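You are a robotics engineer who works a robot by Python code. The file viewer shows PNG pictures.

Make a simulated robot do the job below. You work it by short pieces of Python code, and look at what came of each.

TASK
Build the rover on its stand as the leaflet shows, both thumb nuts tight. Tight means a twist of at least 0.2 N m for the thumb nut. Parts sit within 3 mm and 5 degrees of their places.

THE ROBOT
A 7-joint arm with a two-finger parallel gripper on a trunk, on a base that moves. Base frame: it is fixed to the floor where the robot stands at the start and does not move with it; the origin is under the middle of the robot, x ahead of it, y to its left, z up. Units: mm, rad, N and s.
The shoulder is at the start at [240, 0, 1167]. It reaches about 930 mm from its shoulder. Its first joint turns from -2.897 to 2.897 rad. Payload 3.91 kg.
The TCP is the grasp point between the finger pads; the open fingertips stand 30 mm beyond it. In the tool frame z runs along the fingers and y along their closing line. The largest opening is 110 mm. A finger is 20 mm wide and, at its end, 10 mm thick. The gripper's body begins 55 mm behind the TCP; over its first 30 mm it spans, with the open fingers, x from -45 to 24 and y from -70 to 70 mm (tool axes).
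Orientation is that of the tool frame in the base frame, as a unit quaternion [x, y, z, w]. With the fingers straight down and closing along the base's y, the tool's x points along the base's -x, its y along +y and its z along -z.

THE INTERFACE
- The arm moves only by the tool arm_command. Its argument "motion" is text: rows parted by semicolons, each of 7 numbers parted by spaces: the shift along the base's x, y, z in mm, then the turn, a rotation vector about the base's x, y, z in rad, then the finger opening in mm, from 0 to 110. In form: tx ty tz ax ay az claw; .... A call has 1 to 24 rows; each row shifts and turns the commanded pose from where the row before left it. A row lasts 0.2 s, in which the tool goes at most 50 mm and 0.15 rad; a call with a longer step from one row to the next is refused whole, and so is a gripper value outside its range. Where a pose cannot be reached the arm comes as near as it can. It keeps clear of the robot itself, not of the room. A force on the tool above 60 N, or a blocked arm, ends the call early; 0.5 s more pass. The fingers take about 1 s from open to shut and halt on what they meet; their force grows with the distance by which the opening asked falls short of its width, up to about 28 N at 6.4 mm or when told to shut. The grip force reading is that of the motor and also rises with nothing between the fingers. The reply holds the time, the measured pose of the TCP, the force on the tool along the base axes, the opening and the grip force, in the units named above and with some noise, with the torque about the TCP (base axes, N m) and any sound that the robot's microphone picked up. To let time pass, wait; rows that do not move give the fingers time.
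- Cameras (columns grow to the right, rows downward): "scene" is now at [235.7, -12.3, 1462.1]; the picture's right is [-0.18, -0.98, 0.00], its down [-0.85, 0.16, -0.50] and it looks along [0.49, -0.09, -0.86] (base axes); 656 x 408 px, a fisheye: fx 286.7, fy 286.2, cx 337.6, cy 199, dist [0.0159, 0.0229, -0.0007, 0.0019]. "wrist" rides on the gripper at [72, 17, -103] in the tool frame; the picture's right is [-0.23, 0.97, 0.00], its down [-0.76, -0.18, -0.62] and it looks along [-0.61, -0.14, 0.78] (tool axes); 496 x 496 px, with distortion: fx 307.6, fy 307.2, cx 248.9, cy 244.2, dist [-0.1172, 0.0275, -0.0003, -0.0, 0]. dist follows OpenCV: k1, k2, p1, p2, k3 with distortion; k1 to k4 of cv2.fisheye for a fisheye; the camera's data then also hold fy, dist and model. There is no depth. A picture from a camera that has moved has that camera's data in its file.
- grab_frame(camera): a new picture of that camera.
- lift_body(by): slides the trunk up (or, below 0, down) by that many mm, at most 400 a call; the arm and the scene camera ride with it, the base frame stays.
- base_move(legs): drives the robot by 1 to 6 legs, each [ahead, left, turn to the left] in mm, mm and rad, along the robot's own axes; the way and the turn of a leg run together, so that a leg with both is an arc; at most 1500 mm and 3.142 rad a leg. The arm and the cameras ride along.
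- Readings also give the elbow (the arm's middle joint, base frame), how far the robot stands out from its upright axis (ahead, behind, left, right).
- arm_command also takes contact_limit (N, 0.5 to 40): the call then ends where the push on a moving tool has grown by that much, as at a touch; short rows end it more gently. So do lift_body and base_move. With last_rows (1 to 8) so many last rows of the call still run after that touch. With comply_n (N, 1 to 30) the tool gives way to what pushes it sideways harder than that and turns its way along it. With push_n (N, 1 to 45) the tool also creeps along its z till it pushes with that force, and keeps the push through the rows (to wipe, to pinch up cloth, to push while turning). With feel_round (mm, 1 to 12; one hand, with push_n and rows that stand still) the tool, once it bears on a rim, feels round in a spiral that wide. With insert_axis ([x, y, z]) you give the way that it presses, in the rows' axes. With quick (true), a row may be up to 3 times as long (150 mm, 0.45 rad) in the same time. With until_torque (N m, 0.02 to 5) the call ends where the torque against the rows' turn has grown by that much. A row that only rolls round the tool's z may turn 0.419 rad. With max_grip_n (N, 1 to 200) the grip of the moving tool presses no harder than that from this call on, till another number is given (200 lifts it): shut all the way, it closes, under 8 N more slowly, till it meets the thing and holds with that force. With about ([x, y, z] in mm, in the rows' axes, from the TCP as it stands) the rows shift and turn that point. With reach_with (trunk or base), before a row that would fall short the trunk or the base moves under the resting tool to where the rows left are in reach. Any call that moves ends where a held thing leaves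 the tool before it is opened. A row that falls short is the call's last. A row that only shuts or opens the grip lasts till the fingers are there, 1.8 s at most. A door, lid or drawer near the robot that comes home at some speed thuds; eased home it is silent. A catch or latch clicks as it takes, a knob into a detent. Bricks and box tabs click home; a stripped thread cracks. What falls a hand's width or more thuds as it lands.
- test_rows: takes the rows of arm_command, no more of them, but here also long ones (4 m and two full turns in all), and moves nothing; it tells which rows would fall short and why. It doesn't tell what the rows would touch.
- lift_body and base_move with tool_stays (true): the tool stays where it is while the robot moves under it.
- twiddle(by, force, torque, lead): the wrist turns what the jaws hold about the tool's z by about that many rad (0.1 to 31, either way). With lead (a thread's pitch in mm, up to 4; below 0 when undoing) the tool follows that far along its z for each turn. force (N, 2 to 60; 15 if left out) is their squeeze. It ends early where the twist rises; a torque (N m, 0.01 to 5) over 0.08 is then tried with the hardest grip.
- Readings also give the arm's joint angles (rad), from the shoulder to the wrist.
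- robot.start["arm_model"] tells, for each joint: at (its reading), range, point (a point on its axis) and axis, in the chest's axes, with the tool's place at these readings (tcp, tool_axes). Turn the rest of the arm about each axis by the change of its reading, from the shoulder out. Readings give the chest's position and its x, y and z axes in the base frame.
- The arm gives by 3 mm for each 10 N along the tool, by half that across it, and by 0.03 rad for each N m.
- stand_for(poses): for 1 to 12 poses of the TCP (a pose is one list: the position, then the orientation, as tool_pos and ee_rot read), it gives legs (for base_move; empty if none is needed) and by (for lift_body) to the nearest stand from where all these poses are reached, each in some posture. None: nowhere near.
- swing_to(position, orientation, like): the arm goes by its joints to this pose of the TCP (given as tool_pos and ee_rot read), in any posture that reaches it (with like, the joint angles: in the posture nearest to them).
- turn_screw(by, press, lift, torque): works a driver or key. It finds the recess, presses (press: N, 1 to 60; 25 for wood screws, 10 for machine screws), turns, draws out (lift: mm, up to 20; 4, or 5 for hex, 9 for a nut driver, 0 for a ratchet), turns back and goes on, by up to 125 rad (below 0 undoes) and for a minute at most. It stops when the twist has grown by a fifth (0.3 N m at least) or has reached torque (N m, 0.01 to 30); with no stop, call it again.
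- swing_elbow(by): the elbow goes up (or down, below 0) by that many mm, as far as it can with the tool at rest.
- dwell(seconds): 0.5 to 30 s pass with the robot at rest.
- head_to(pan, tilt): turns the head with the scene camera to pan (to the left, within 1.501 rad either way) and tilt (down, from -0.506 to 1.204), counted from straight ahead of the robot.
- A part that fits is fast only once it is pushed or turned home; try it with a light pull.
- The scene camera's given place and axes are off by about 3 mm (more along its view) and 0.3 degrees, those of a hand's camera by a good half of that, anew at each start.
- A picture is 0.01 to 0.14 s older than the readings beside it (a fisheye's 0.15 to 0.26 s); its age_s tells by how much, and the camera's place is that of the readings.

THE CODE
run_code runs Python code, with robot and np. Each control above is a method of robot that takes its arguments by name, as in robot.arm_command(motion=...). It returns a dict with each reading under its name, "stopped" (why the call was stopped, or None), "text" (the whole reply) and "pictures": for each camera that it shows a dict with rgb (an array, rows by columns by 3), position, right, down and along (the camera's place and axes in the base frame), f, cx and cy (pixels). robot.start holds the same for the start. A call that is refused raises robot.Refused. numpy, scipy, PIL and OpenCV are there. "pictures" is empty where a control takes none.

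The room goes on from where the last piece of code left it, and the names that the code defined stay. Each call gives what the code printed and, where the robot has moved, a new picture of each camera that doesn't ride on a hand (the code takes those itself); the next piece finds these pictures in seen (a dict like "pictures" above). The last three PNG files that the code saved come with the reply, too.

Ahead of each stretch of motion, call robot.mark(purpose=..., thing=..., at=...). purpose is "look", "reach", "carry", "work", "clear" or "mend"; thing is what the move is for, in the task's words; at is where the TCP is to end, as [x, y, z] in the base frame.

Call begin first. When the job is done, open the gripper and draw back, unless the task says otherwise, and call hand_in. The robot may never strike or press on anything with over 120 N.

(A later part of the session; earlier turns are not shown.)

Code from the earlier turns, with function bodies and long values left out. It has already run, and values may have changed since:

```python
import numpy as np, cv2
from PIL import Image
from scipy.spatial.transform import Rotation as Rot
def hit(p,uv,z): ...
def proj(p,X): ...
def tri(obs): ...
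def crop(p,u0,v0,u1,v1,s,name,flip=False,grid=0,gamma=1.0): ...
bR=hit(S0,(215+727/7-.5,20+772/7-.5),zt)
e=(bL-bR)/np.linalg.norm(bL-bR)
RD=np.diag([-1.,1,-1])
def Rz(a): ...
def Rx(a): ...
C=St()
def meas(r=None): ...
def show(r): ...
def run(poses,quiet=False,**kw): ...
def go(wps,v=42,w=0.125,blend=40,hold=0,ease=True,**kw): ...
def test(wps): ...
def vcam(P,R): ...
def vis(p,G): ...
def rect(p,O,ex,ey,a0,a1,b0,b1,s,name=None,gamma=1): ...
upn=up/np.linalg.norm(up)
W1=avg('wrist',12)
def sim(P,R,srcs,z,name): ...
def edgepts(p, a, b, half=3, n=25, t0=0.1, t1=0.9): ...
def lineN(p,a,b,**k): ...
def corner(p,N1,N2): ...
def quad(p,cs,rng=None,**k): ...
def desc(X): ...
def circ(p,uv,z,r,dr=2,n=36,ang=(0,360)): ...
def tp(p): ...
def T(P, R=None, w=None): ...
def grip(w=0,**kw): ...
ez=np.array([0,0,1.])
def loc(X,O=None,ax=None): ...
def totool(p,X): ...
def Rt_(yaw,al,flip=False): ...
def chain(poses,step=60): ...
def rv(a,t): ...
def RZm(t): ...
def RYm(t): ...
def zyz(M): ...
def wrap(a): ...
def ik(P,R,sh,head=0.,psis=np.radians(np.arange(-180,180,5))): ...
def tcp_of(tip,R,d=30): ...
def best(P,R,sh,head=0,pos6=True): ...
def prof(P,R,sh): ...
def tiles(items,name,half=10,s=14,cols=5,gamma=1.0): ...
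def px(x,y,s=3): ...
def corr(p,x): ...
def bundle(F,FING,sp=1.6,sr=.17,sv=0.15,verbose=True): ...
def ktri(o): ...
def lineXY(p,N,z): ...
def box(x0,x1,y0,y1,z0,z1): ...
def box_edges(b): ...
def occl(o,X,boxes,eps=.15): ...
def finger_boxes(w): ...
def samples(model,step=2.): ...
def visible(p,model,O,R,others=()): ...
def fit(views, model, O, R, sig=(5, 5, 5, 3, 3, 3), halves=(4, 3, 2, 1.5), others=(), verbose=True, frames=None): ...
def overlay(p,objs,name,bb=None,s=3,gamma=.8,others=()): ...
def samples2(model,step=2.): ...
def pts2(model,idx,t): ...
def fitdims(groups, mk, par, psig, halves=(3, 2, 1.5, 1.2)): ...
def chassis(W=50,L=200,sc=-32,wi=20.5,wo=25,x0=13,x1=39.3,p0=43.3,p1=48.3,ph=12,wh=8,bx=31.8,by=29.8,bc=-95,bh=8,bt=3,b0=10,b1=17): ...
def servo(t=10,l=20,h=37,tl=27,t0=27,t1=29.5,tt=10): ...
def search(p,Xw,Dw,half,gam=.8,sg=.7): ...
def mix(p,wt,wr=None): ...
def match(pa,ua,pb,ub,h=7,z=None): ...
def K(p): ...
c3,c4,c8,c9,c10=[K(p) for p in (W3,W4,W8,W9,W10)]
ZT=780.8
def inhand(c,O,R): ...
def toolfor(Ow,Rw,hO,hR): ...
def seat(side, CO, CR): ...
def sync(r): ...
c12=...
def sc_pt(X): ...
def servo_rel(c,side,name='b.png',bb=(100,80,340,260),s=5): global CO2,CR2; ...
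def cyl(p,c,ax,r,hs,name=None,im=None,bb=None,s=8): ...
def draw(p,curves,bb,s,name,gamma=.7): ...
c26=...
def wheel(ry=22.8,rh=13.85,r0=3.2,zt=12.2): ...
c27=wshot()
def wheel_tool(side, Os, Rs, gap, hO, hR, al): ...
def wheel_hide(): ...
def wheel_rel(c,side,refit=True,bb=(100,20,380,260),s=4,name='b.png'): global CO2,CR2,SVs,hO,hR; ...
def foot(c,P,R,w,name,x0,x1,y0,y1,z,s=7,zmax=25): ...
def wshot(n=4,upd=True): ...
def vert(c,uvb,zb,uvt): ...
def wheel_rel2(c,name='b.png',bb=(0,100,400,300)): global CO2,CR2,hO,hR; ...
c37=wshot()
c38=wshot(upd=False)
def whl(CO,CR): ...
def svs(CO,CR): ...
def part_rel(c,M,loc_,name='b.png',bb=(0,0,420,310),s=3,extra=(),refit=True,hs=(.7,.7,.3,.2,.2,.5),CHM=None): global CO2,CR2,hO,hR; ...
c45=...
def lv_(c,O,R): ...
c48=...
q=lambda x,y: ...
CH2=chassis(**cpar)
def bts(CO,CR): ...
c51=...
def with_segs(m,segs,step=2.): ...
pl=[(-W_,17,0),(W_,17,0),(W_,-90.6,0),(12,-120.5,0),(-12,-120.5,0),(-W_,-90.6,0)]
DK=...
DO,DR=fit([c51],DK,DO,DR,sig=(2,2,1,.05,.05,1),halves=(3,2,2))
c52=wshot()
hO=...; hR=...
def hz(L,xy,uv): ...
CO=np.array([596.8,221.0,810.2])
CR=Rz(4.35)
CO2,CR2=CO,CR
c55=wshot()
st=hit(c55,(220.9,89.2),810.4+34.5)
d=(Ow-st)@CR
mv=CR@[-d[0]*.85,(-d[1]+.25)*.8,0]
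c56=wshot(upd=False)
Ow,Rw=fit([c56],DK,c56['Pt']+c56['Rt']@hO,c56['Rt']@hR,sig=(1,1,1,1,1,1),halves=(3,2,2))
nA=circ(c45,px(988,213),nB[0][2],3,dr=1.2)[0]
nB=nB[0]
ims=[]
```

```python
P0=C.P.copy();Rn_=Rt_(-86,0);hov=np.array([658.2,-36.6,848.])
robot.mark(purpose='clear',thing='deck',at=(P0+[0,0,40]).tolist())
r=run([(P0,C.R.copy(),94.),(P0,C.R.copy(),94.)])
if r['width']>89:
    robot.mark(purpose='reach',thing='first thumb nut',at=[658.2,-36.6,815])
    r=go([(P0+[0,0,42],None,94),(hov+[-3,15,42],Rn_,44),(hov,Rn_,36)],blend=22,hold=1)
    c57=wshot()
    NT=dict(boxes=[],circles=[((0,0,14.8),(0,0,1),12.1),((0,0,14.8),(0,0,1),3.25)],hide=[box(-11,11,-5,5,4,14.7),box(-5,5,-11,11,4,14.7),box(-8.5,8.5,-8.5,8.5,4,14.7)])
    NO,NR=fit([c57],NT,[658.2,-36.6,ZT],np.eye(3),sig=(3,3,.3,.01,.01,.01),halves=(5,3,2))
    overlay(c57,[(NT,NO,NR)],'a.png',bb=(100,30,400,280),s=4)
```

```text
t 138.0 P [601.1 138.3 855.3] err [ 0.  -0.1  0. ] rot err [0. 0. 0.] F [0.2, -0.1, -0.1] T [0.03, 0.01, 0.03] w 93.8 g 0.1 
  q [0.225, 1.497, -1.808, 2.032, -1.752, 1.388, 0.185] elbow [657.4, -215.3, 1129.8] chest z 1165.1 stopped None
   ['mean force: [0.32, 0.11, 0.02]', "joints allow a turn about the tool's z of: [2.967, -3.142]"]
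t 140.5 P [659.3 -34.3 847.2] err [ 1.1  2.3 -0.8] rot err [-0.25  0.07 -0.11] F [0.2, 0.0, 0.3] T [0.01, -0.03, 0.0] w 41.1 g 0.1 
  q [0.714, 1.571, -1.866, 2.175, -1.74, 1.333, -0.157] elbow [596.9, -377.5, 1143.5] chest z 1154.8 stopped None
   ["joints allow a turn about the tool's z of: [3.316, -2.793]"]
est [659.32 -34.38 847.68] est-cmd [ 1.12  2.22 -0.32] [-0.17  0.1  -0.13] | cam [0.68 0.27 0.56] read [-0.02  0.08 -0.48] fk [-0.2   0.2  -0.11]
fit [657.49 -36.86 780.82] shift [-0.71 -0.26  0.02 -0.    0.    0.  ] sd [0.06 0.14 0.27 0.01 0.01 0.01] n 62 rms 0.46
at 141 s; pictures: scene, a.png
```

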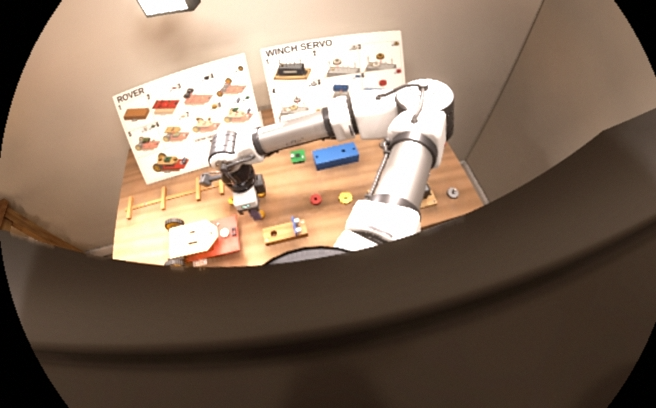

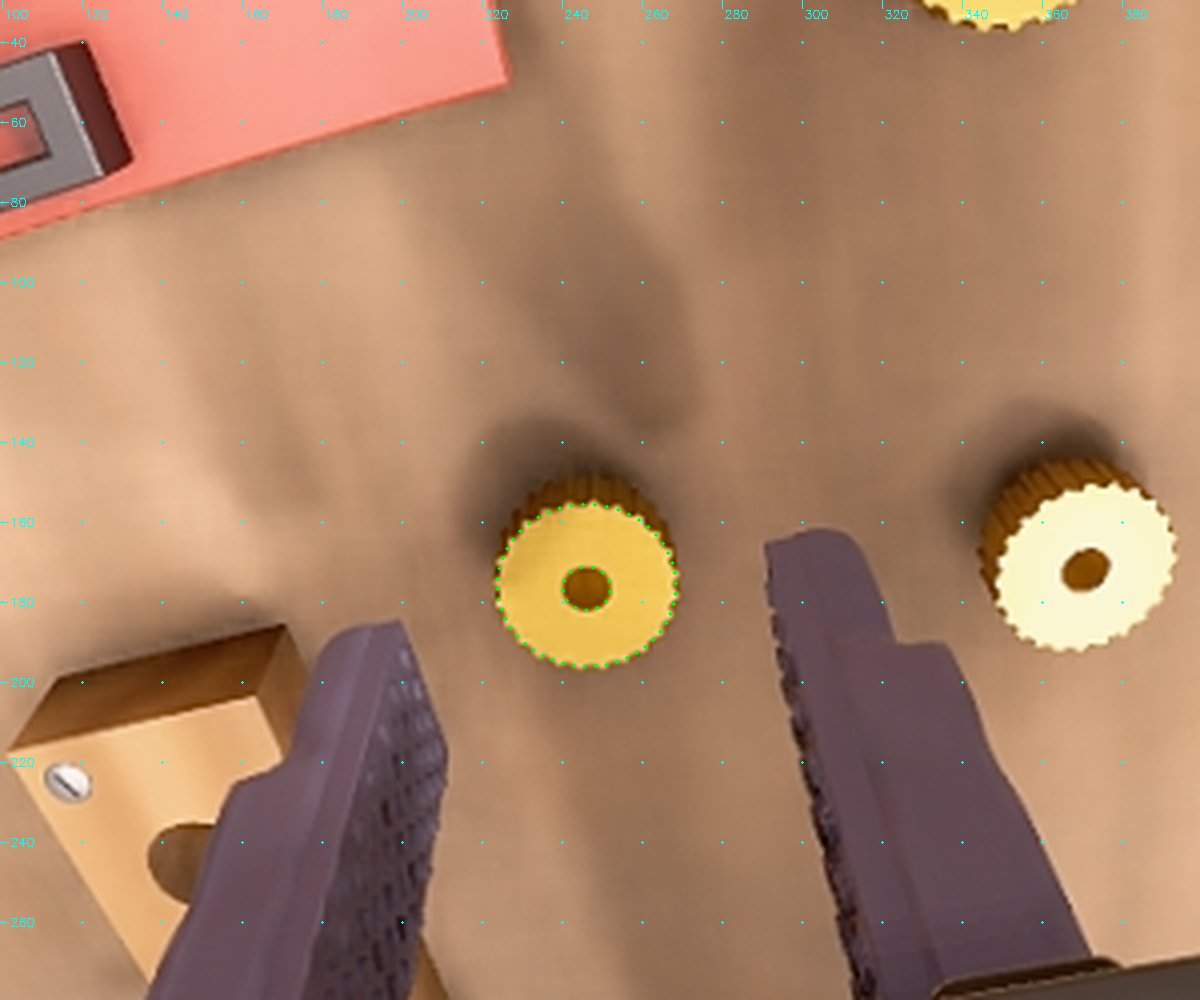

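```python
def pick_nut(NO):
    global hO,hR
    gn=tcp_of([NO[0],NO[1],ZT+4.2],Rn_,29.3)
    r=go([T(gn,Rn_,34)],v=16,hold=1)
    c=wshot();O,R=fit([c],NT,NO,np.eye(3),sig=(3,3,.5,.01,.01,.01),halves=(5,3,2))
    dd=c['Pt']+c['Rt'][:,2]*29.3-O;print('tip rel nut',dd)
    Pc=C.P+([0,0,4]-dd)*[.85,.85,.7];Rc=C.R.copy()
    r=run([(Pc,Rc,34.),(Pc,Rc,30.),(Pc,Rc,14.),(Pc,Rc,14.),(Pc,Rc,14.)])
    c=wshot();O,R=fit([c],NT,O,R,sig=(3,3,1,.01,.01,.01),halves=(5,3,2));hO,hR=inhand(c,O,Rz(4.35));print('in hand',hO)
    draw(c,cyl(c,O,ez,[12.1,3.25,12.1],[14.8,14.8,4.2]),(205,155,295,240),9,'a.png');return c
c58=pick_nut(NO)
```

```text
t 142.1 P [658.1 -37.4 813.5] err [ 1.74  1.68 -1.12] rot err [0.07 0.19 0.17] F [0.3, 0.9, 0.7] T [0.0, -0.02, 0.01] w 34.4 g 0.0 
  q [0.717, 1.529, -1.939, 2.152, -1.812, 1.286, -0.169] elbow [593.5, -379.1, 1127.8] chest z 1154.7 stopped None
   ["joints allow a turn about the tool's z of: [3.491, -2.793]"]
est [658.08 -38.2  813.71] est-cmd [ 1.71  0.87 -0.91] [0.07 0.19 0.17] | cam [ 0.97 -0.25 -0.27] read [ 0.02  0.8  -0.21] fk [-0.3  -0.18  0.13]
fit [657.95 -36.53 780.56] shift [ 0.47  0.33 -0.26  0.   -0.   -0.  ] sd [0.06 0.2  0.33 0.01 0.01 0.01] n 62 rms 0.60
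tip rel nut [ 0.08 -1.55  3.85]
t 143.6 P [657.8 -37.1 814.5] err [ 1.5   0.66 -0.23] rot err [-0.1   0.18  0.33] F [0.1, -0.9, 0.2] T [-0.02, 0.01, 0.03] w 23.6 g 27.5 
  q [0.714, 1.529, -1.939, 2.154, -1.813, 1.286, -0.166] elbow [594.5, -376.9, 1126.9] chest z 1154.7 stopped None
   ['mean force: [0.01, 0.18, -0.08]', "joints allow a turn about the tool's z of: [3.491, -2.793]"]
est [657.27 -37.29 814.21] est-cmd [ 0.97  0.47 -0.52] [0.06 0.2  0.24] | cam [ 0.52 -0.45 -0.09] read [0.53 0.19 0.29] fk [-0.47  0.25 -0.22]
fit [657.27 -37.06 780.79] shift [-0.69 -0.53  0.23 -0.   -0.   -0.  ] sd [0.07 0.26 0.42 0.01 0.01 0.01] n 58 rms 0.58
in hand [ 0.09  0.06 33.42]
at 144 s; pictures: scene, a.png
```

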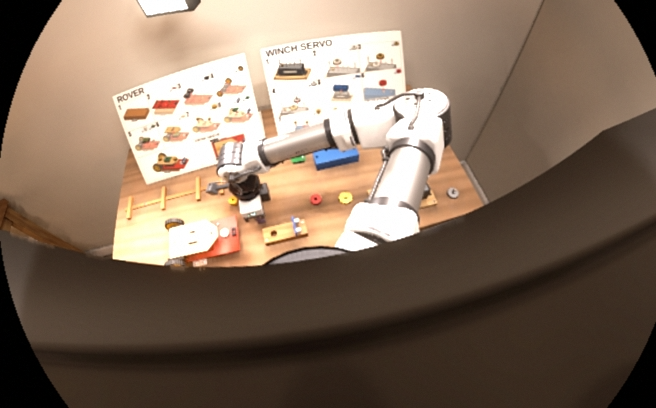

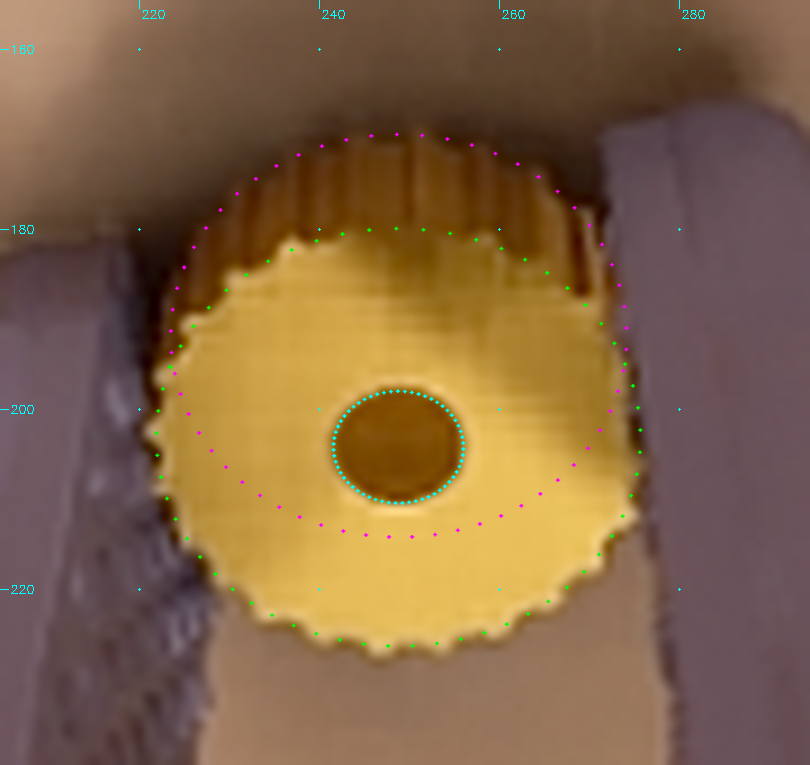

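```python
def deckh(xa=-15,xb=15,w=1.8,ca=-52.4,cb=-52.4,la=13,lb=8,h=6):
    return dict(boxes=[box(xa-w,xa+w,ca-la,ca+la,0,h),box(xb-w,xb+w,cb-lb,cb+lb,0,h)])
tiny=(.02,.02,.02,.01,.01,.01);gs=[]
for c,O0 in ((c51,DO),(c52,DO),(c9,DO+[-1,0,0])):
    O,R=fit([c],DK,O0,DR,sig=(2,2,1,.05,.05,.3),halves=(4,3,2,2));gs.append(([c],O,R,tiny))
hpar,_=fitdims(gs,deckh,dict(xa=-15,xb=15,w=1.8,ca=-52.4,cb=-52.4,la=13,lb=8,h=6),2.,halves=(3,2,1.5,1.5))
DK2=with_segs(dict(boxes=deckh(**hpar)['boxes'],hide=DK['hide']),[(pl[i],pl[(i+1)%6]) for i in range(6)])
overlay(c52,[(DK2,gs[1][1],gs[1][2])],'c.png',bb=(190,170,310,260),s=8)
DKR=Rz(4.35);DKO=np.array([597.7,188.4,834.4]);ZS=DKO[2]+10.5
stF=DKO+DKR@[0,-104.5,10.5];Pp,Rp=toolfor(stF,DKR,hO,hR);print(Pp)
robot.mark(purpose='carry',thing='first thumb nut',at=Pp.tolist())
r=go([(C.P+[0,0,82],None),T(Pp+[0,0,24],Rp)],v=32,blend=30,hold=2)
c59=wshot();Ow,Rw=c59['Pt']+c59['Rt']@hO,c59['Rt']@hR
DO2,DR2=fit([c59],DK2,DKO,DKR,sig=(2,2,.7,.1,.1,.5),halves=(4,3,2,2),others=[(NT,Ow,Rw)])
overlay(c59,[(DK2,DO2,DR2),(NT,Ow,Rw)],'a.png',bb=(130,0,370,250),s=4);print(proj(c59,DO2+DR2@[0,-104.5,10.5]))
```

```text
fit [782.45 156.76 798.49] shift [-0.   -0.   -0.07 -0.05 -0.01  0.  ] sd [0.04 0.04 0.12 0.05 0.05 0.04] n 223 rms 0.30
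fit [782.   157.2  798.58] shift [-0.45  0.44  0.03 -0.04 -0.01 -0.03] sd [0.03 0.03 0.07 0.04 0.05 0.04] n 177 rms 0.44
fit [782.04 155.88 798.73] shift [ 0.59 -0.87  0.18  0.   -0.    0.01] sd [0.13 0.19 0.27 0.05 0.05 0.1 ] n 125 rms 0.23
{'xa': -15.01, 'xb': 14.99, 'w': 2.0, 'ca': -53.01, 'cb': -52.99, 'la': 12.71, 'lb': 7.8, 'h': 6.97} rms 0.61
[782.45 156.76 798.48] [-0.1  -0.01  4.29]
[781.99 157.2  798.59] [-0.1  -0.02  4.26]
[782.04 155.88 798.73] [-0.05 -0.01  4.29]
[605.63  83.97 878.32]
t 145.9 P [606.3  84.8 901.2] err [ 1.64  1.3  -1.63] rot err [0.14 0.27 0.17] F [0.3, -1.4, -0.5] T [-0.01, 0.01, -0.02] w 23.6 g 27.2 
  q [0.386, 1.621, -1.731, 2.168, -1.618, 1.405, 0.134] elbow [647.5, -269.1, 1166.8] chest z 1154.7 stopped None
   ['mean force: [-0.14, 0.17, -0.68]', "joints allow a turn about the tool's z of: [2.793, -3.142]"]
est [606.15  84.96 902.27] est-cmd [ 1.5   1.46 -0.56] [0.11 0.23 0.19] | cam [ 0.7  -0.3  -0.11] read [ 0.15 -0.16 -1.07] fk [-0.25  0.56  0.63]
fit [597.49 188.6  834.42] shift [-0.21  0.2   0.02 -0.08 -0.07 -0.08] sd [0.09 0.09 0.16 0.09 0.09 0.09] n 165 rms 0.69
[247.56 169.94]
at 146 s; pictures: scene, c.png, a.png
```

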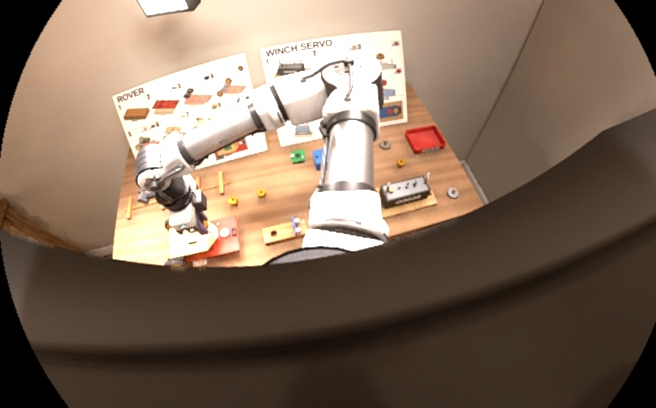

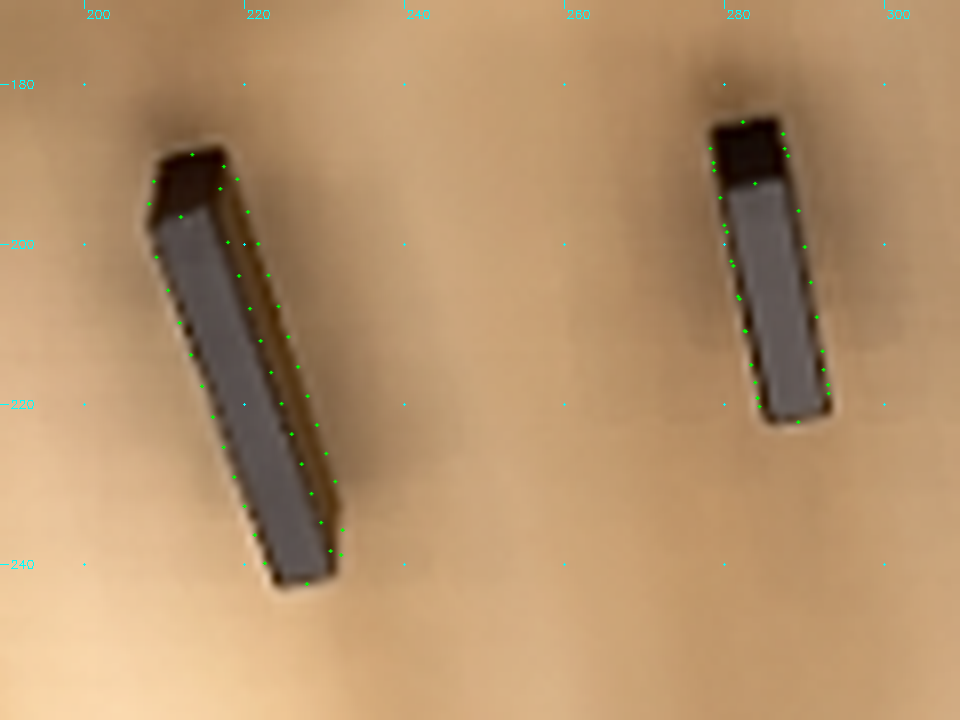

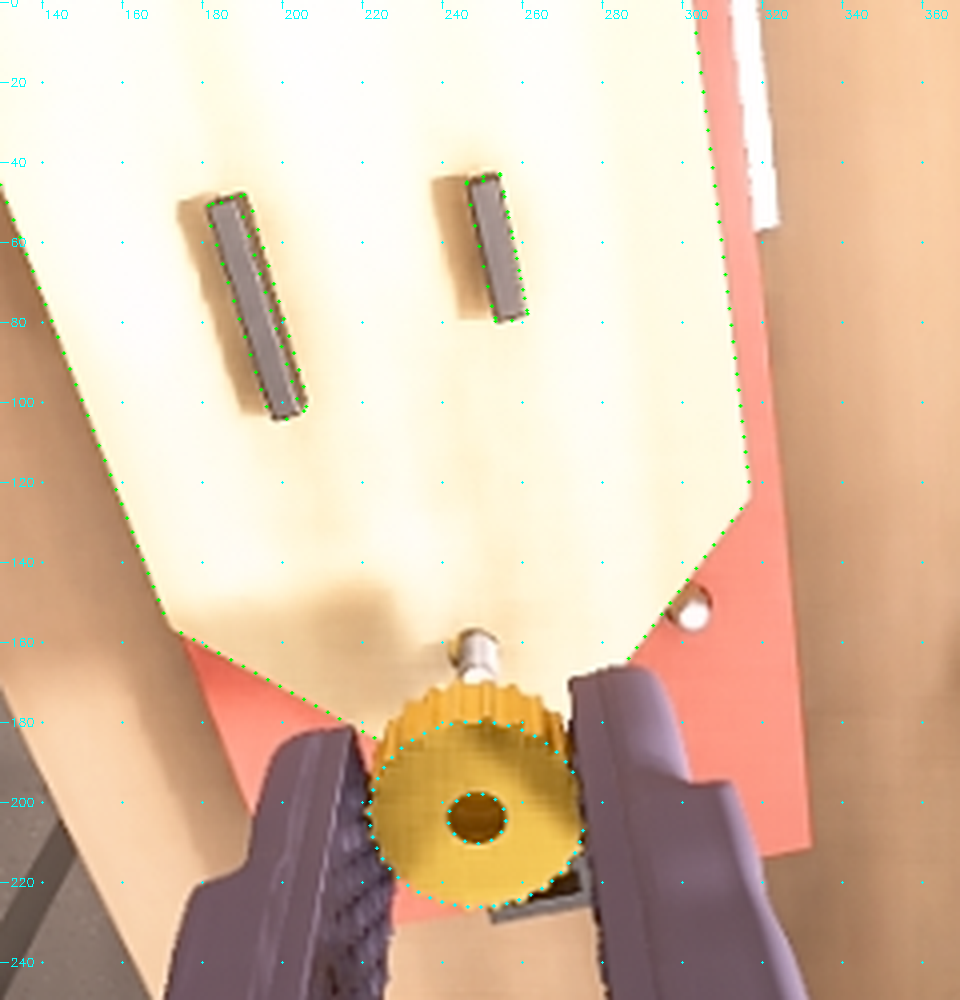

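```python
def nut_rel(c,SL,name='a.png'):
    global DO2,DR2
    Ow,Rw=c['Pt']+c['Rt']@hO,c['Rt']@hR
    DO2,DR2=fit([c],DK2,DO2,DR2,sig=(2,2,1,.1,.1,.3),halves=(4,3,2,2),others=[(NT,Ow,Rw)]+NUTS)
    d=(Ow-DO2)@DR2-SL;print('nut rel stud top',d,'tilt',np.degrees(c['Rt'][:2,2]));overlay(c,[(DK2,DO2,DR2),(NT,Ow,Rw)],name,bb=(130,0,370,250),s=4,others=NUTS);return d
NUTS=[];SLF=np.array([.3,-104.4,10.5])
d=(Ow-DO2)@DR2-SLF;print(d)
r=go([(C.P+DR2@[-d[0],-d[1],-d[2]+3],Rz(-86)@RD@(c59['Rt'].T@C.R))],v=8,hold=2)
c60=wshot();d=nut_rel(c60,SLF)
if max(abs(d[0]),abs(d[1]))<1.3:
    r=go([(C.P+DR2@[-d[0]*.85,-d[1]*.85,-.5],None),(C.P+DR2@[-d[0]*.85,-d[1]*.85,-d[2]-9],None)],v=1.6,blend=0,ease=False,contact_limit=4)
    c61=wshot(upd=False);d=nut_rel(c61,SLF)
```

```text
[ 0.67  0.62 23.77]
t 147.4 P [605.3  84.  881.5] err [ 1.24  1.19 -0.56] rot err [0.35 0.32 0.16] F [0.7, 0.4, 0.2] T [0.01, -0.03, -0.03] w 23.6 g 27.6 
  q [0.38, 1.597, -1.778, 2.162, -1.665, 1.381, 0.15] elbow [648.2, -269.1, 1157.9] chest z 1154.7 stopped None
   ['mean force: [0.15, -0.37, -0.4]', "joints allow a turn about the tool's z of: [2.793, -3.142]"]
est [605.15  84.16 881.6 ] est-cmd [ 1.09  1.36 -0.46] [0.31 0.29 0.08] | cam [ 0.39 -0.49 -0.5 ] read [ 0.15 -0.16 -0.1 ] fk [-0.14  0.66  0.29]
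fit [597.86 188.46 834.44] shift [ 0.37 -0.14  0.02 -0.06 -0.11  0.08] sd [0.09 0.09 0.14 0.09 0.09 0.09] n 155 rms 0.55
nut rel stud top [-0.86  0.02  2.96] tilt [-0.06  0.2 ]
t 149.0 P [604.4  82.8 876.6] err [0. 0. 0.] rot err [0. 0. 0.] F [0.4, 0.1, -1.0] T [0.01, -0.02, 0.0] w 23.6 g 27.7 
  q [0.382, 1.593, -1.787, 2.164, -1.674, 1.375, 0.15] elbow [644.9, -269.5, 1155.7] chest z 1154.7 stopped stopped in row 5: the force on the tool changed by as much as was asked; the commanded pose now lies on the row's line, as far along as the tool got
   ["joints allow a turn about the tool's z of: [2.793, -3.142]", "stopped in row 5: the force on the tool changed by as much as was asked; the commanded pose now lies on the row's line, as far along as the tool got"]
est [604.41  83.44 877.83] est-cmd [0.01 0.64 1.23] [ 0.01 -0.02 -0.08] | cam [0.25 0.26 1.16] read [-0.01 -0.64 -1.23] fk [-0.15  0.36  0.28]
fit [597.43 188.81 834.53] shift [-0.43  0.35  0.09 -0.05 -0.07  0.03] sd [0.09 0.08 0.14 0.09 0.08 0.09] n 154 rms 0.52
nut rel stud top [-1.3 -1.  -1. ] tilt [-0.07  0.25]
at 149 s; pictures: scene, a.png
```

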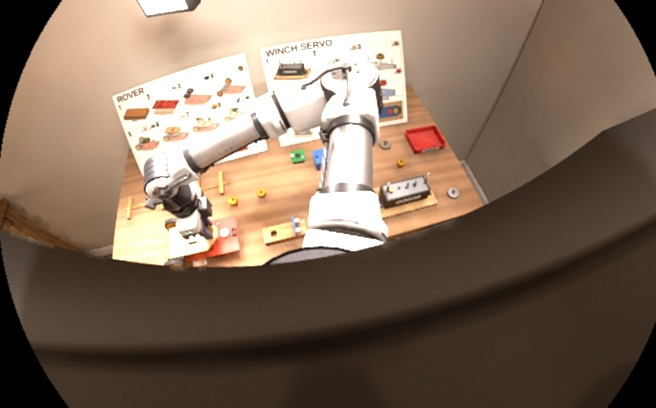

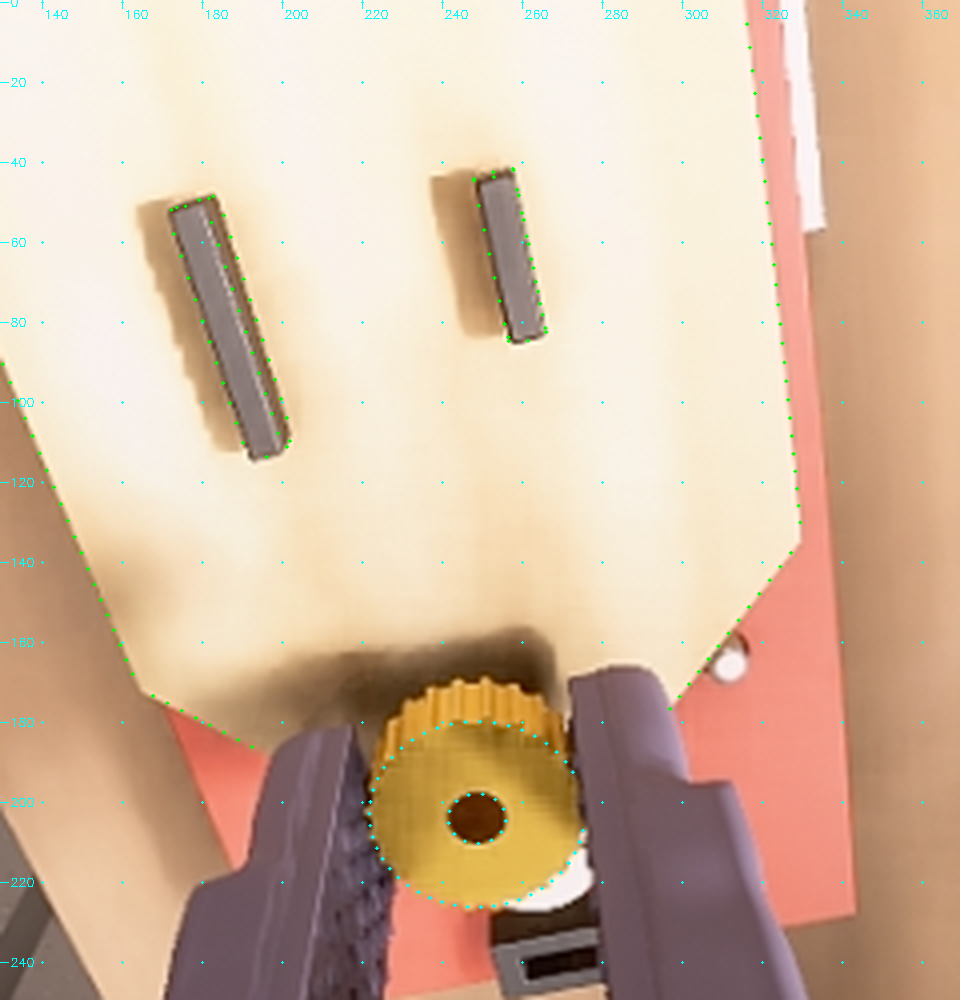

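```python
r=go([(C.P+DR2@[1.3,1.0,.5],None)],v=2,ease=False,hold=1)
c62=wshot(upd=False);d=nut_rel(c62,SLF)
if max(abs(d[0]),abs(d[1]))<1.0:
    r=run([(C.P.copy(),C.R.copy(),14.)]*3,push_n=8,feel_round=2)
    c63=wshot(upd=False);d=nut_rel(c63,SLF)
```

```text
t 149.4 P [605.4  84.2 879.5] err [-0.22  0.3   2.4 ] rot err [0. 0. 0.] F [-0.2, -0.9, -1.1] T [0.0, 0.0, -0.02] w 23.6 g 27.6 
  q [0.38, 1.593, -1.785, 2.159, -1.67, 1.377, 0.147] elbow [644.9, -269.5, 1155.7] chest z 1154.7 stopped None
   ["joints allow a turn about the tool's z of: [2.793, -3.142]"]
est [605.46  84.42 878.48] est-cmd [-0.16  0.52  1.38] [-0.    0.06 -0.04] | cam [ 0.27  0.27 -0.75] read [-0.06 -0.22  1.02] fk [-0.16  0.07  0.09]
fit [597.15 188.99 834.39] shift [-0.28  0.18 -0.14 -0.04 -0.04  0.03] sd [0.09 0.08 0.14 0.09 0.08 0.09] n 154 rms 0.53
nut rel stud top [-0.   -0.32 -0.29] tilt [-0.15  0.24]
t 155.8 P [605.   81.9 871.5] err [0. 0. 0.] rot err [0. 0. 0.] F [0.5, 0.8, -0.9] T [0.02, 0.0, 0.0] w 23.5 g 26.9 
  q [0.386, 1.587, -1.803, 2.164, -1.695, 1.36, 0.171] elbow [644.4, -269.9, 1153.4] chest z 1154.6 stopped stopped in row 3: it sank and bears again, or is held from two sides; the commanded pose is now the measured one
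   ['mean force: [0.53, -0.66, 6.4]', "joints allow a turn about the tool's z of: [2.967, -3.142]", 'the tool went since the first touch: [0.0, -1.5, -0.7]', 'stopped in row 3: it sank and bears again, or is held from two sides; the commanded pose is now the measured one']
est [605.6   81.86 871.62] est-cmd [ 0.6  -0.04  0.12] [ 0.04 -0.08 -0.04] | cam [ 0.55 -0.89  0.62] read [-0.6   0.04 -0.12] fk [ 0.14  0.52 -0.29]
fit [597.26 187.14 835.2 ] shift [ 0.11 -1.86  0.81 -0.05  0.01 -0.06] sd [0.09 0.08 0.13 0.09 0.08 0.08] n 154 rms 0.57
nut rel stud top [ 0.23 -0.79 -8.05] tilt [0.15 0.61]
at 156 s; pictures: scene, a.png
```

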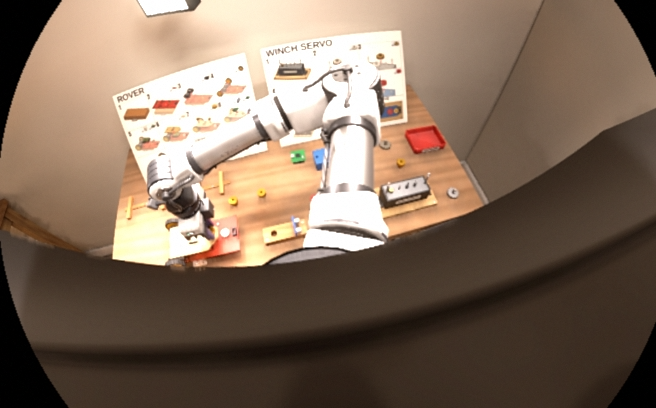

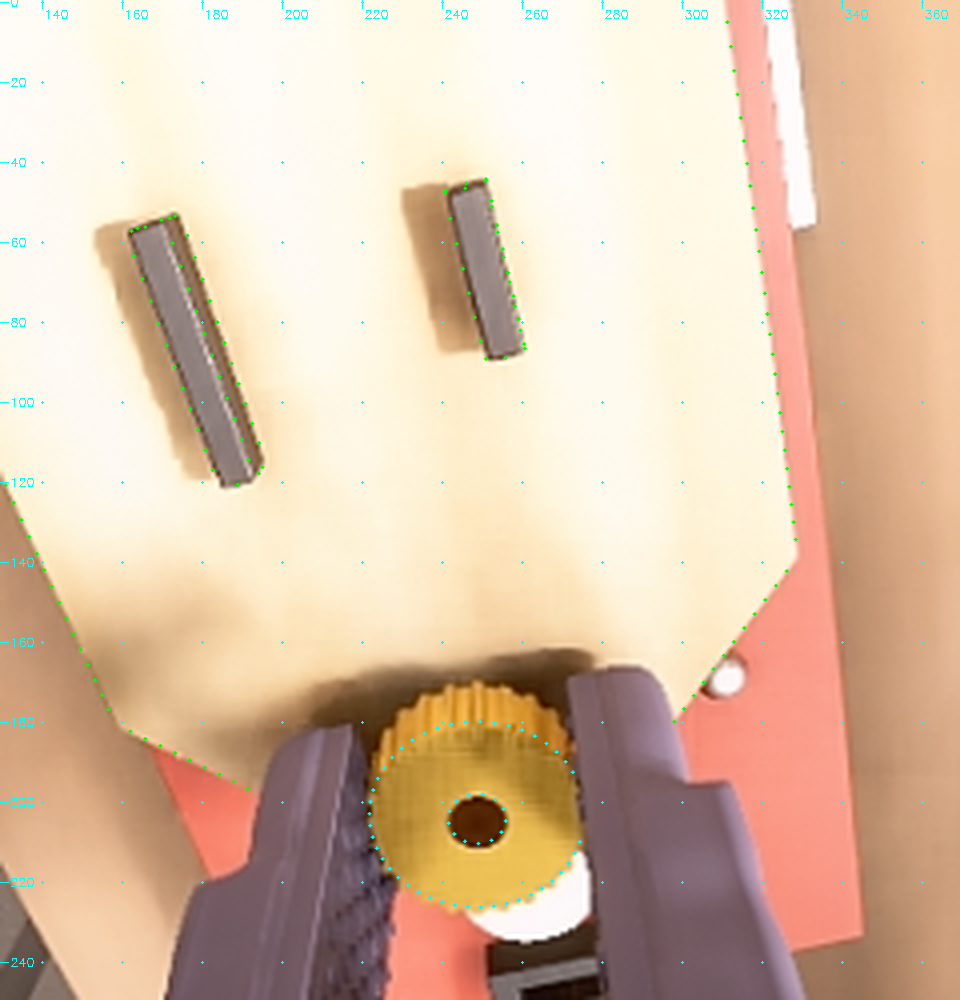

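```python
robot.mark(purpose='work',thing='first thumb nut',at=(c63['Pt']-[0,0,2.5]).tolist())
r=robot.twiddle(by=25,force=15,torque=0.3,lead=1.0);sync(r);C.w=r['width'];print(r['text'])
c64=wshot();crop(c64,0,0,496,330,3,'w.png',grid=20)
```

```text
t 214.5 P [606.8  82.2 868.9] err [0. 0. 0.] rot err [0. 0. 0.] F [-0.8, -0.8, -0.5] T [0.0, 0.02, -0.02] w 37.9 g 0.0 
  q [0.361, 1.669, -1.855, 2.166, -1.663, 1.276, 2.812] elbow [647.7, -263.1, 1180.0] chest z 1154.5 stopped None
   ['mean force: [-0.1, -0.1, 0.17]', 'fingers rolled: 18.326', 'strokes: 7']
[58.3, -166.2, -0.004] [200.8, -167.7, 1154.5]
time: 214.5
tool_pos: [606.8, 82.2, 868.9]
ee_rot: [0.876, -0.483, 0.003, -0.006]
contact_force: [-0.8, -0.8, -0.5]
mean force: [-0.1, -0.1, 0.17]
ft_torque: [0.0, 0.02, -0.02]
width: 37.9
grip_force: 0.0
joint angles: [0.361, 1.669, -1.855, 2.166, -1.663, 1.276, 2.812]
elbow: [647.7, -263.1, 1180.0]
trunk travel left (down, up): [-669.0, 13.0]
robot x, y, heading: [58.3, -166.2, -0.004]
stands out: [645.0, 340.0, 340.0, 340.0]
chest position: [200.8, -167.7, 1154.5]
chest axes: [[1.0, -0.0001, 0.0], [0.0001, 1.0, 0.0], [0.0, 0.0, 1.0]]
head pan, tilt: [-0.185, 1.045]
fingers rolled: 18.326
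strokes: 7
est [606.65  81.67 868.52] est-cmd [-0.15 -0.53 -0.38] [-0.01 -0.02  0.06] | cam [ 0.15 -0.67 -1.83] read [0.15 0.53 0.38] fk [-0.21 -0.02  0.84]
at 215 s; pictures: scene, w.png
```

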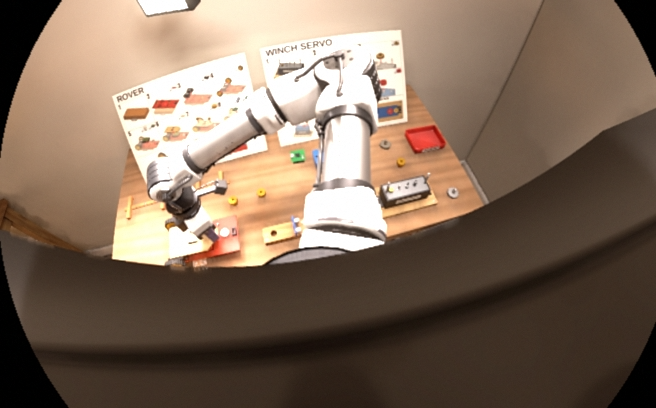

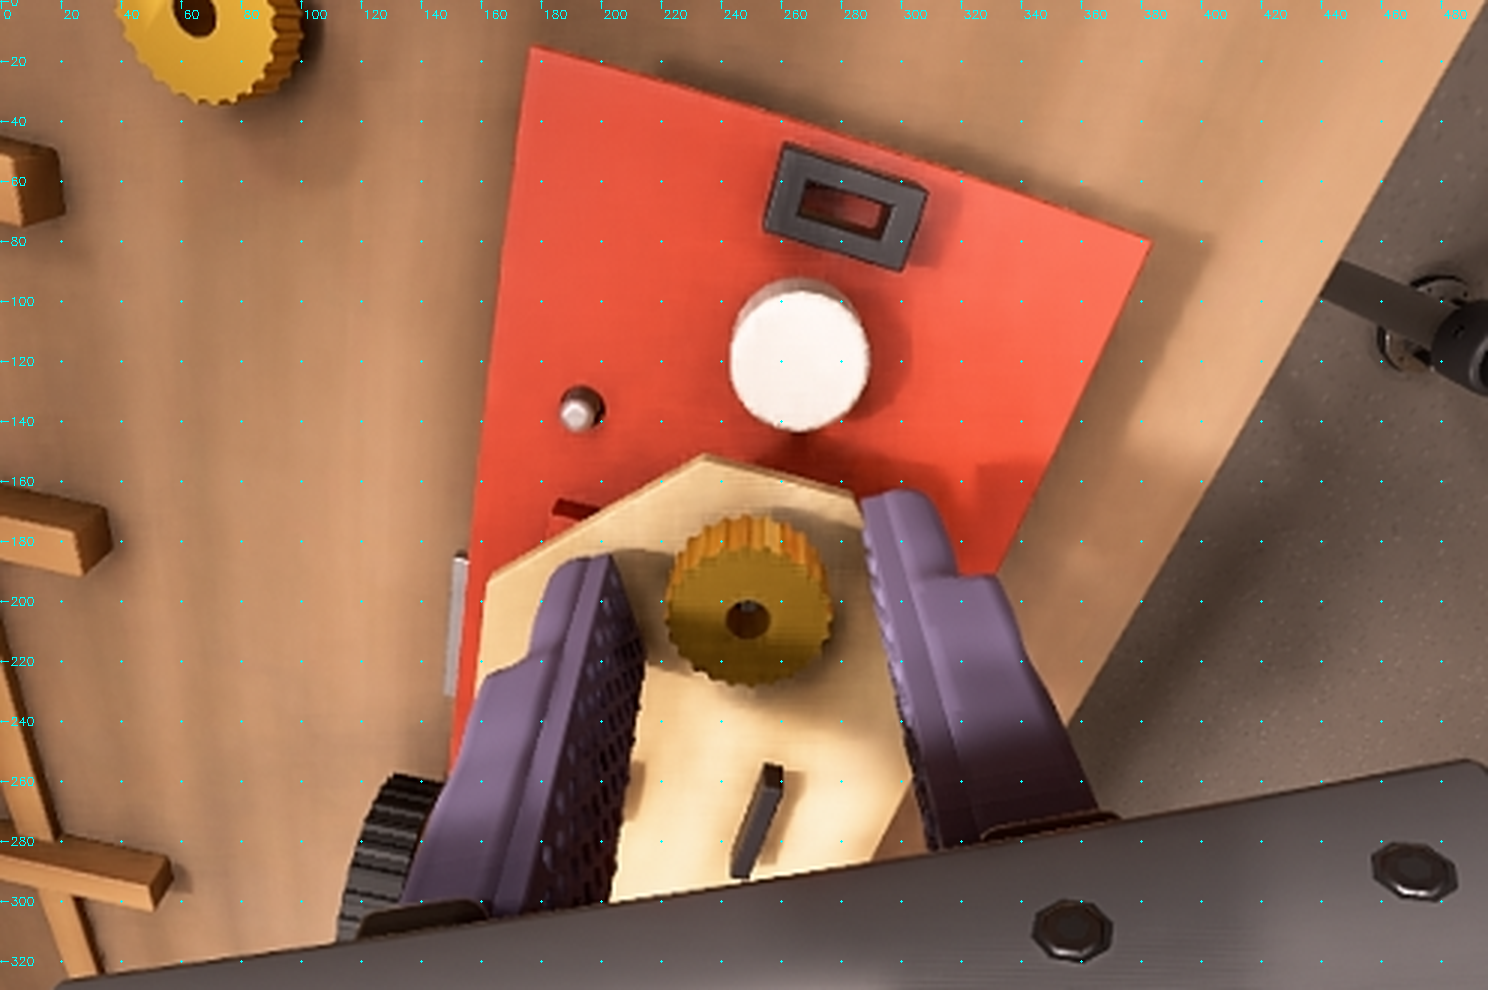

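```python
print(C.P, C.w)
robot.mark(purpose="work", thing="front thumb nut", at=[float(v) for v in C.P])
r=robot.twiddle(by=6,force=15,torque=0.3,lead=1.0)
print(r['text'])
sync(r);C.w=r['width']
```

```text
[606.8  82.2 868.9] 37.9
time: 241.0
tool_pos: [607.3, 82.5, 867.4]
ee_rot: [0.934, -0.358, 0.007, -0.007]
contact_force: [-0.2, -0.6, 0.5]
mean force: [0.04, 0.27, 0.05]
ft_torque: [0.01, 0.01, -0.02]
width: 37.9
grip_force: 0.0
joint angles: [0.351, 1.703, -1.876, 2.168, -1.653, 1.241, 2.545]
elbow: [648.4, -257.7, 1189.4]
trunk travel left (down, up): [-668.0, 14.0]
robot x, y, heading: [58.3, -166.2, -0.004]
stands out: [645.0, 340.0, 340.0, 340.0]
chest position: [200.8, -167.7, 1154.5]
chest axes: [[1.0, -0.0001, 0.0], [0.0001, 1.0, 0.0], [0.0, 0.0, 1.0]]
head pan, tilt: [-0.185, 1.045]
fingers rolled: 6.004
strokes: 3
t 241.0 P [607.3  82.5 867.4] err [0. 0. 0.] rot err [0. 0. 0.] F [-0.2, -0.6, 0.5] T [0.01, 0.01, -0.02] w 37.9 g 0.0 
  q [0.351, 1.703, -1.876, 2.168, -1.653, 1.241, 2.545] elbow [648.4, -257.7, 1189.4] chest z 1154.5 stopped None
   ['mean force: [0.04, 0.27, 0.05]', 'fingers rolled: 6.004', 'strokes: 3']
[58.3, -166.2, -0.004] [200.8, -167.7, 1154.5]
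at 241 s; pictures: scene
```

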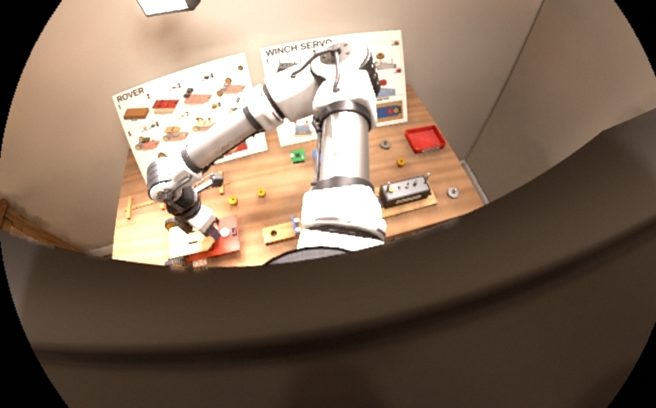

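```python
c65=wshot(upd=False)
print(c65['Pt'], np.round(c65['Rt'],3))
from PIL import Image
Image.fromarray(c65['rgb'].astype(np.uint8)).resize((992,992),Image.LANCZOS).save('w65.png')
Image.fromarray(c64['rgb'].astype(np.uint8)).resize((992,992),Image.LANCZOS).save('w64.png')
```

```text
est [606.96  81.73 867.89] est-cmd [-0.34 -0.77  0.49] [-0.01  0.02 -0.01] | cam [-0.69 -0.54 -1.26] read [ 0.34  0.77 -0.49] fk [ 0.16 -0.29  1.19]
[606.96  81.73 867.89] [[ 0.74 -0.67  0.02]
 [-0.67 -0.74  0.01]
 [ 0.01 -0.02 -1.  ]]
at 241 s; pictures: w65.png, w64.png
```

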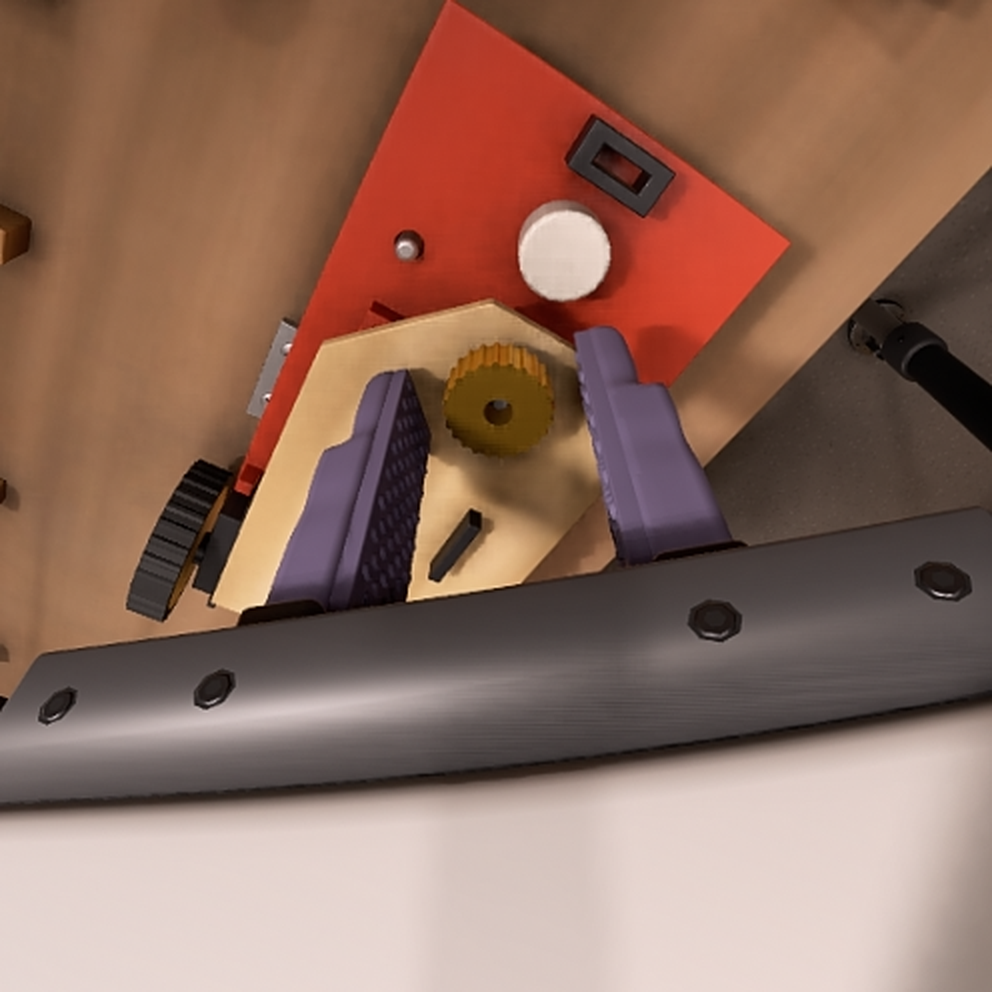

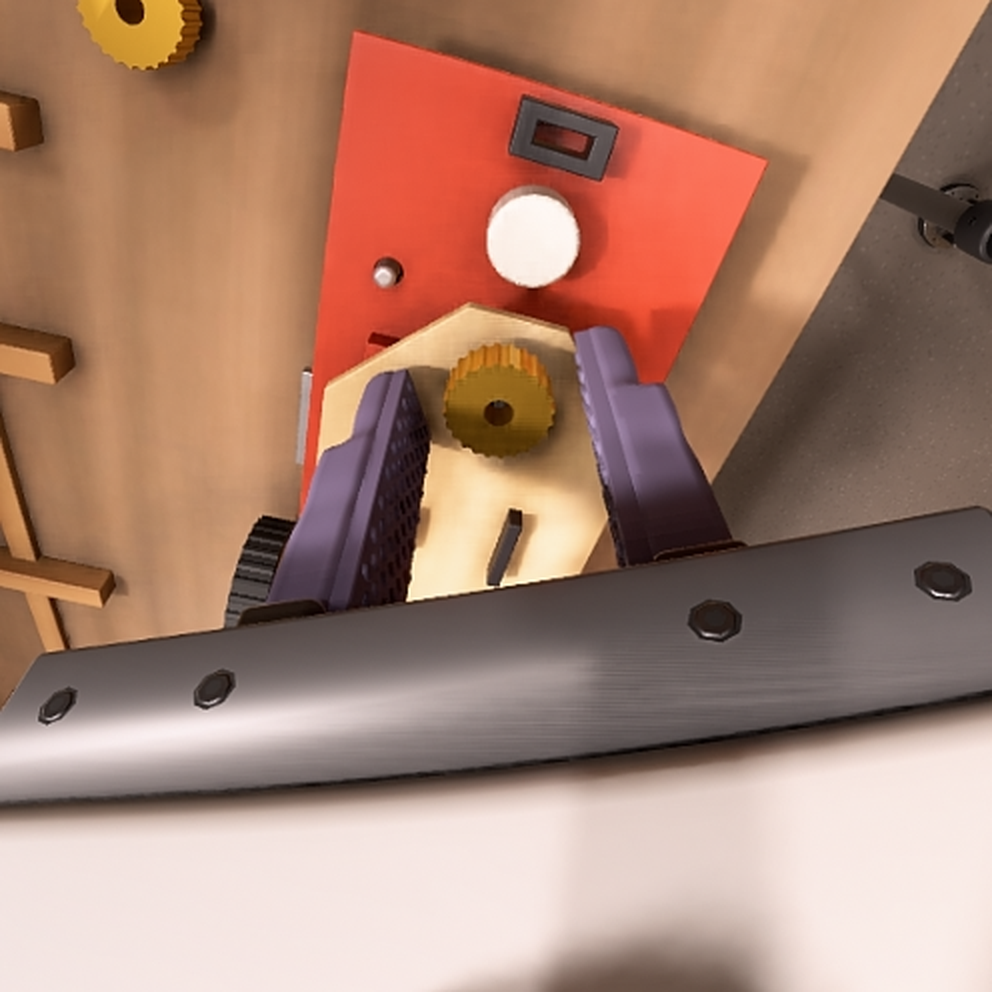

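```python
for nm,c in (('64',c64),('65',c65)):
    D_,DR_=fit([c],DK2,DKO,DKR,sig=(2,2,1,.1,.1,.3),halves=(4,3,2,2))
    st=D_+DR_@[0.3,-104.4,0]
    O,R=fit([c],NT,st+[0,0,1],np.eye(3),sig=(2,2,4,.01,.01,.01),halves=(5,3,2))
    print(nm,'nut rel deck',(O-D_)@DR_, 'nut rel tool',(O-c['Pt'])@c['Rt'])
    O,R=fit([c],NT,st+[0,0,1],np.eye(3),sig=(.1,.1,4,.01,.01,.01),halves=(5,3,2))
    print(nm,'nut rel deck (xy fixed)',(O-D_)@DR_)
crop(c64,215,160,285,235,12,'a.png',gamma=0.6)
crop(c65,215,160,285,235,12,'b.png',gamma=0.6)
print(hO)
```

```text
fit [598.25 185.58 835.43] shift [ 0.55 -2.82  1.03 -0.01  0.09  0.4 ] sd [0.24 0.13 0.32 0.1  0.1  0.17] n 82 rms 0.96
fit [606.73  81.89 836.38] shift [-0.46  0.32 -0.05 -0.   -0.   -0.  ] sd [0.11 0.32 0.52 0.01 0.01 0.01] n 62 rms 0.61
64 nut rel deck [  -0.13 -104.04    0.95] nut rel tool [-0.14  0.25 32.14]
fit [606.97  81.52 837.01] shift [-0.22 -0.05  0.58  0.   -0.   -0.  ] sd [0.06 0.09 0.18 0.01 0.01 0.01] n 62 rms 0.69
64 nut rel deck (xy fixed) [   0.07 -104.43    1.58]
fit [598.77 185.77 835.41] shift [ 1.07 -2.63  1.01  0.06  0.01  0.1 ] sd [0.07 0.11 0.18 0.1  0.1  0.07] n 141 rms 0.78
fit [607.48  81.54 836.28] shift [ 0.31 -0.17 -0.01 -0.   -0.   -0.  ] sd [0.18 0.28 0.55 0.01 0.01 0.01] n 62 rms 0.67
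65 nut rel deck [   0.59 -104.59    0.99] nut rel tool [ 0.26  0.35 31.61]
fit [607.27  81.75 835.79] shift [ 0.09  0.04 -0.51 -0.    0.   -0.  ] sd [0.07 0.09 0.19 0.01 0.01 0.01] n 62 rms 0.70
65 nut rel deck (xy fixed) [   0.4  -104.37    0.49]
[ 0.09  0.06 33.42]
at 241 s; pictures: a.png, b.png
```

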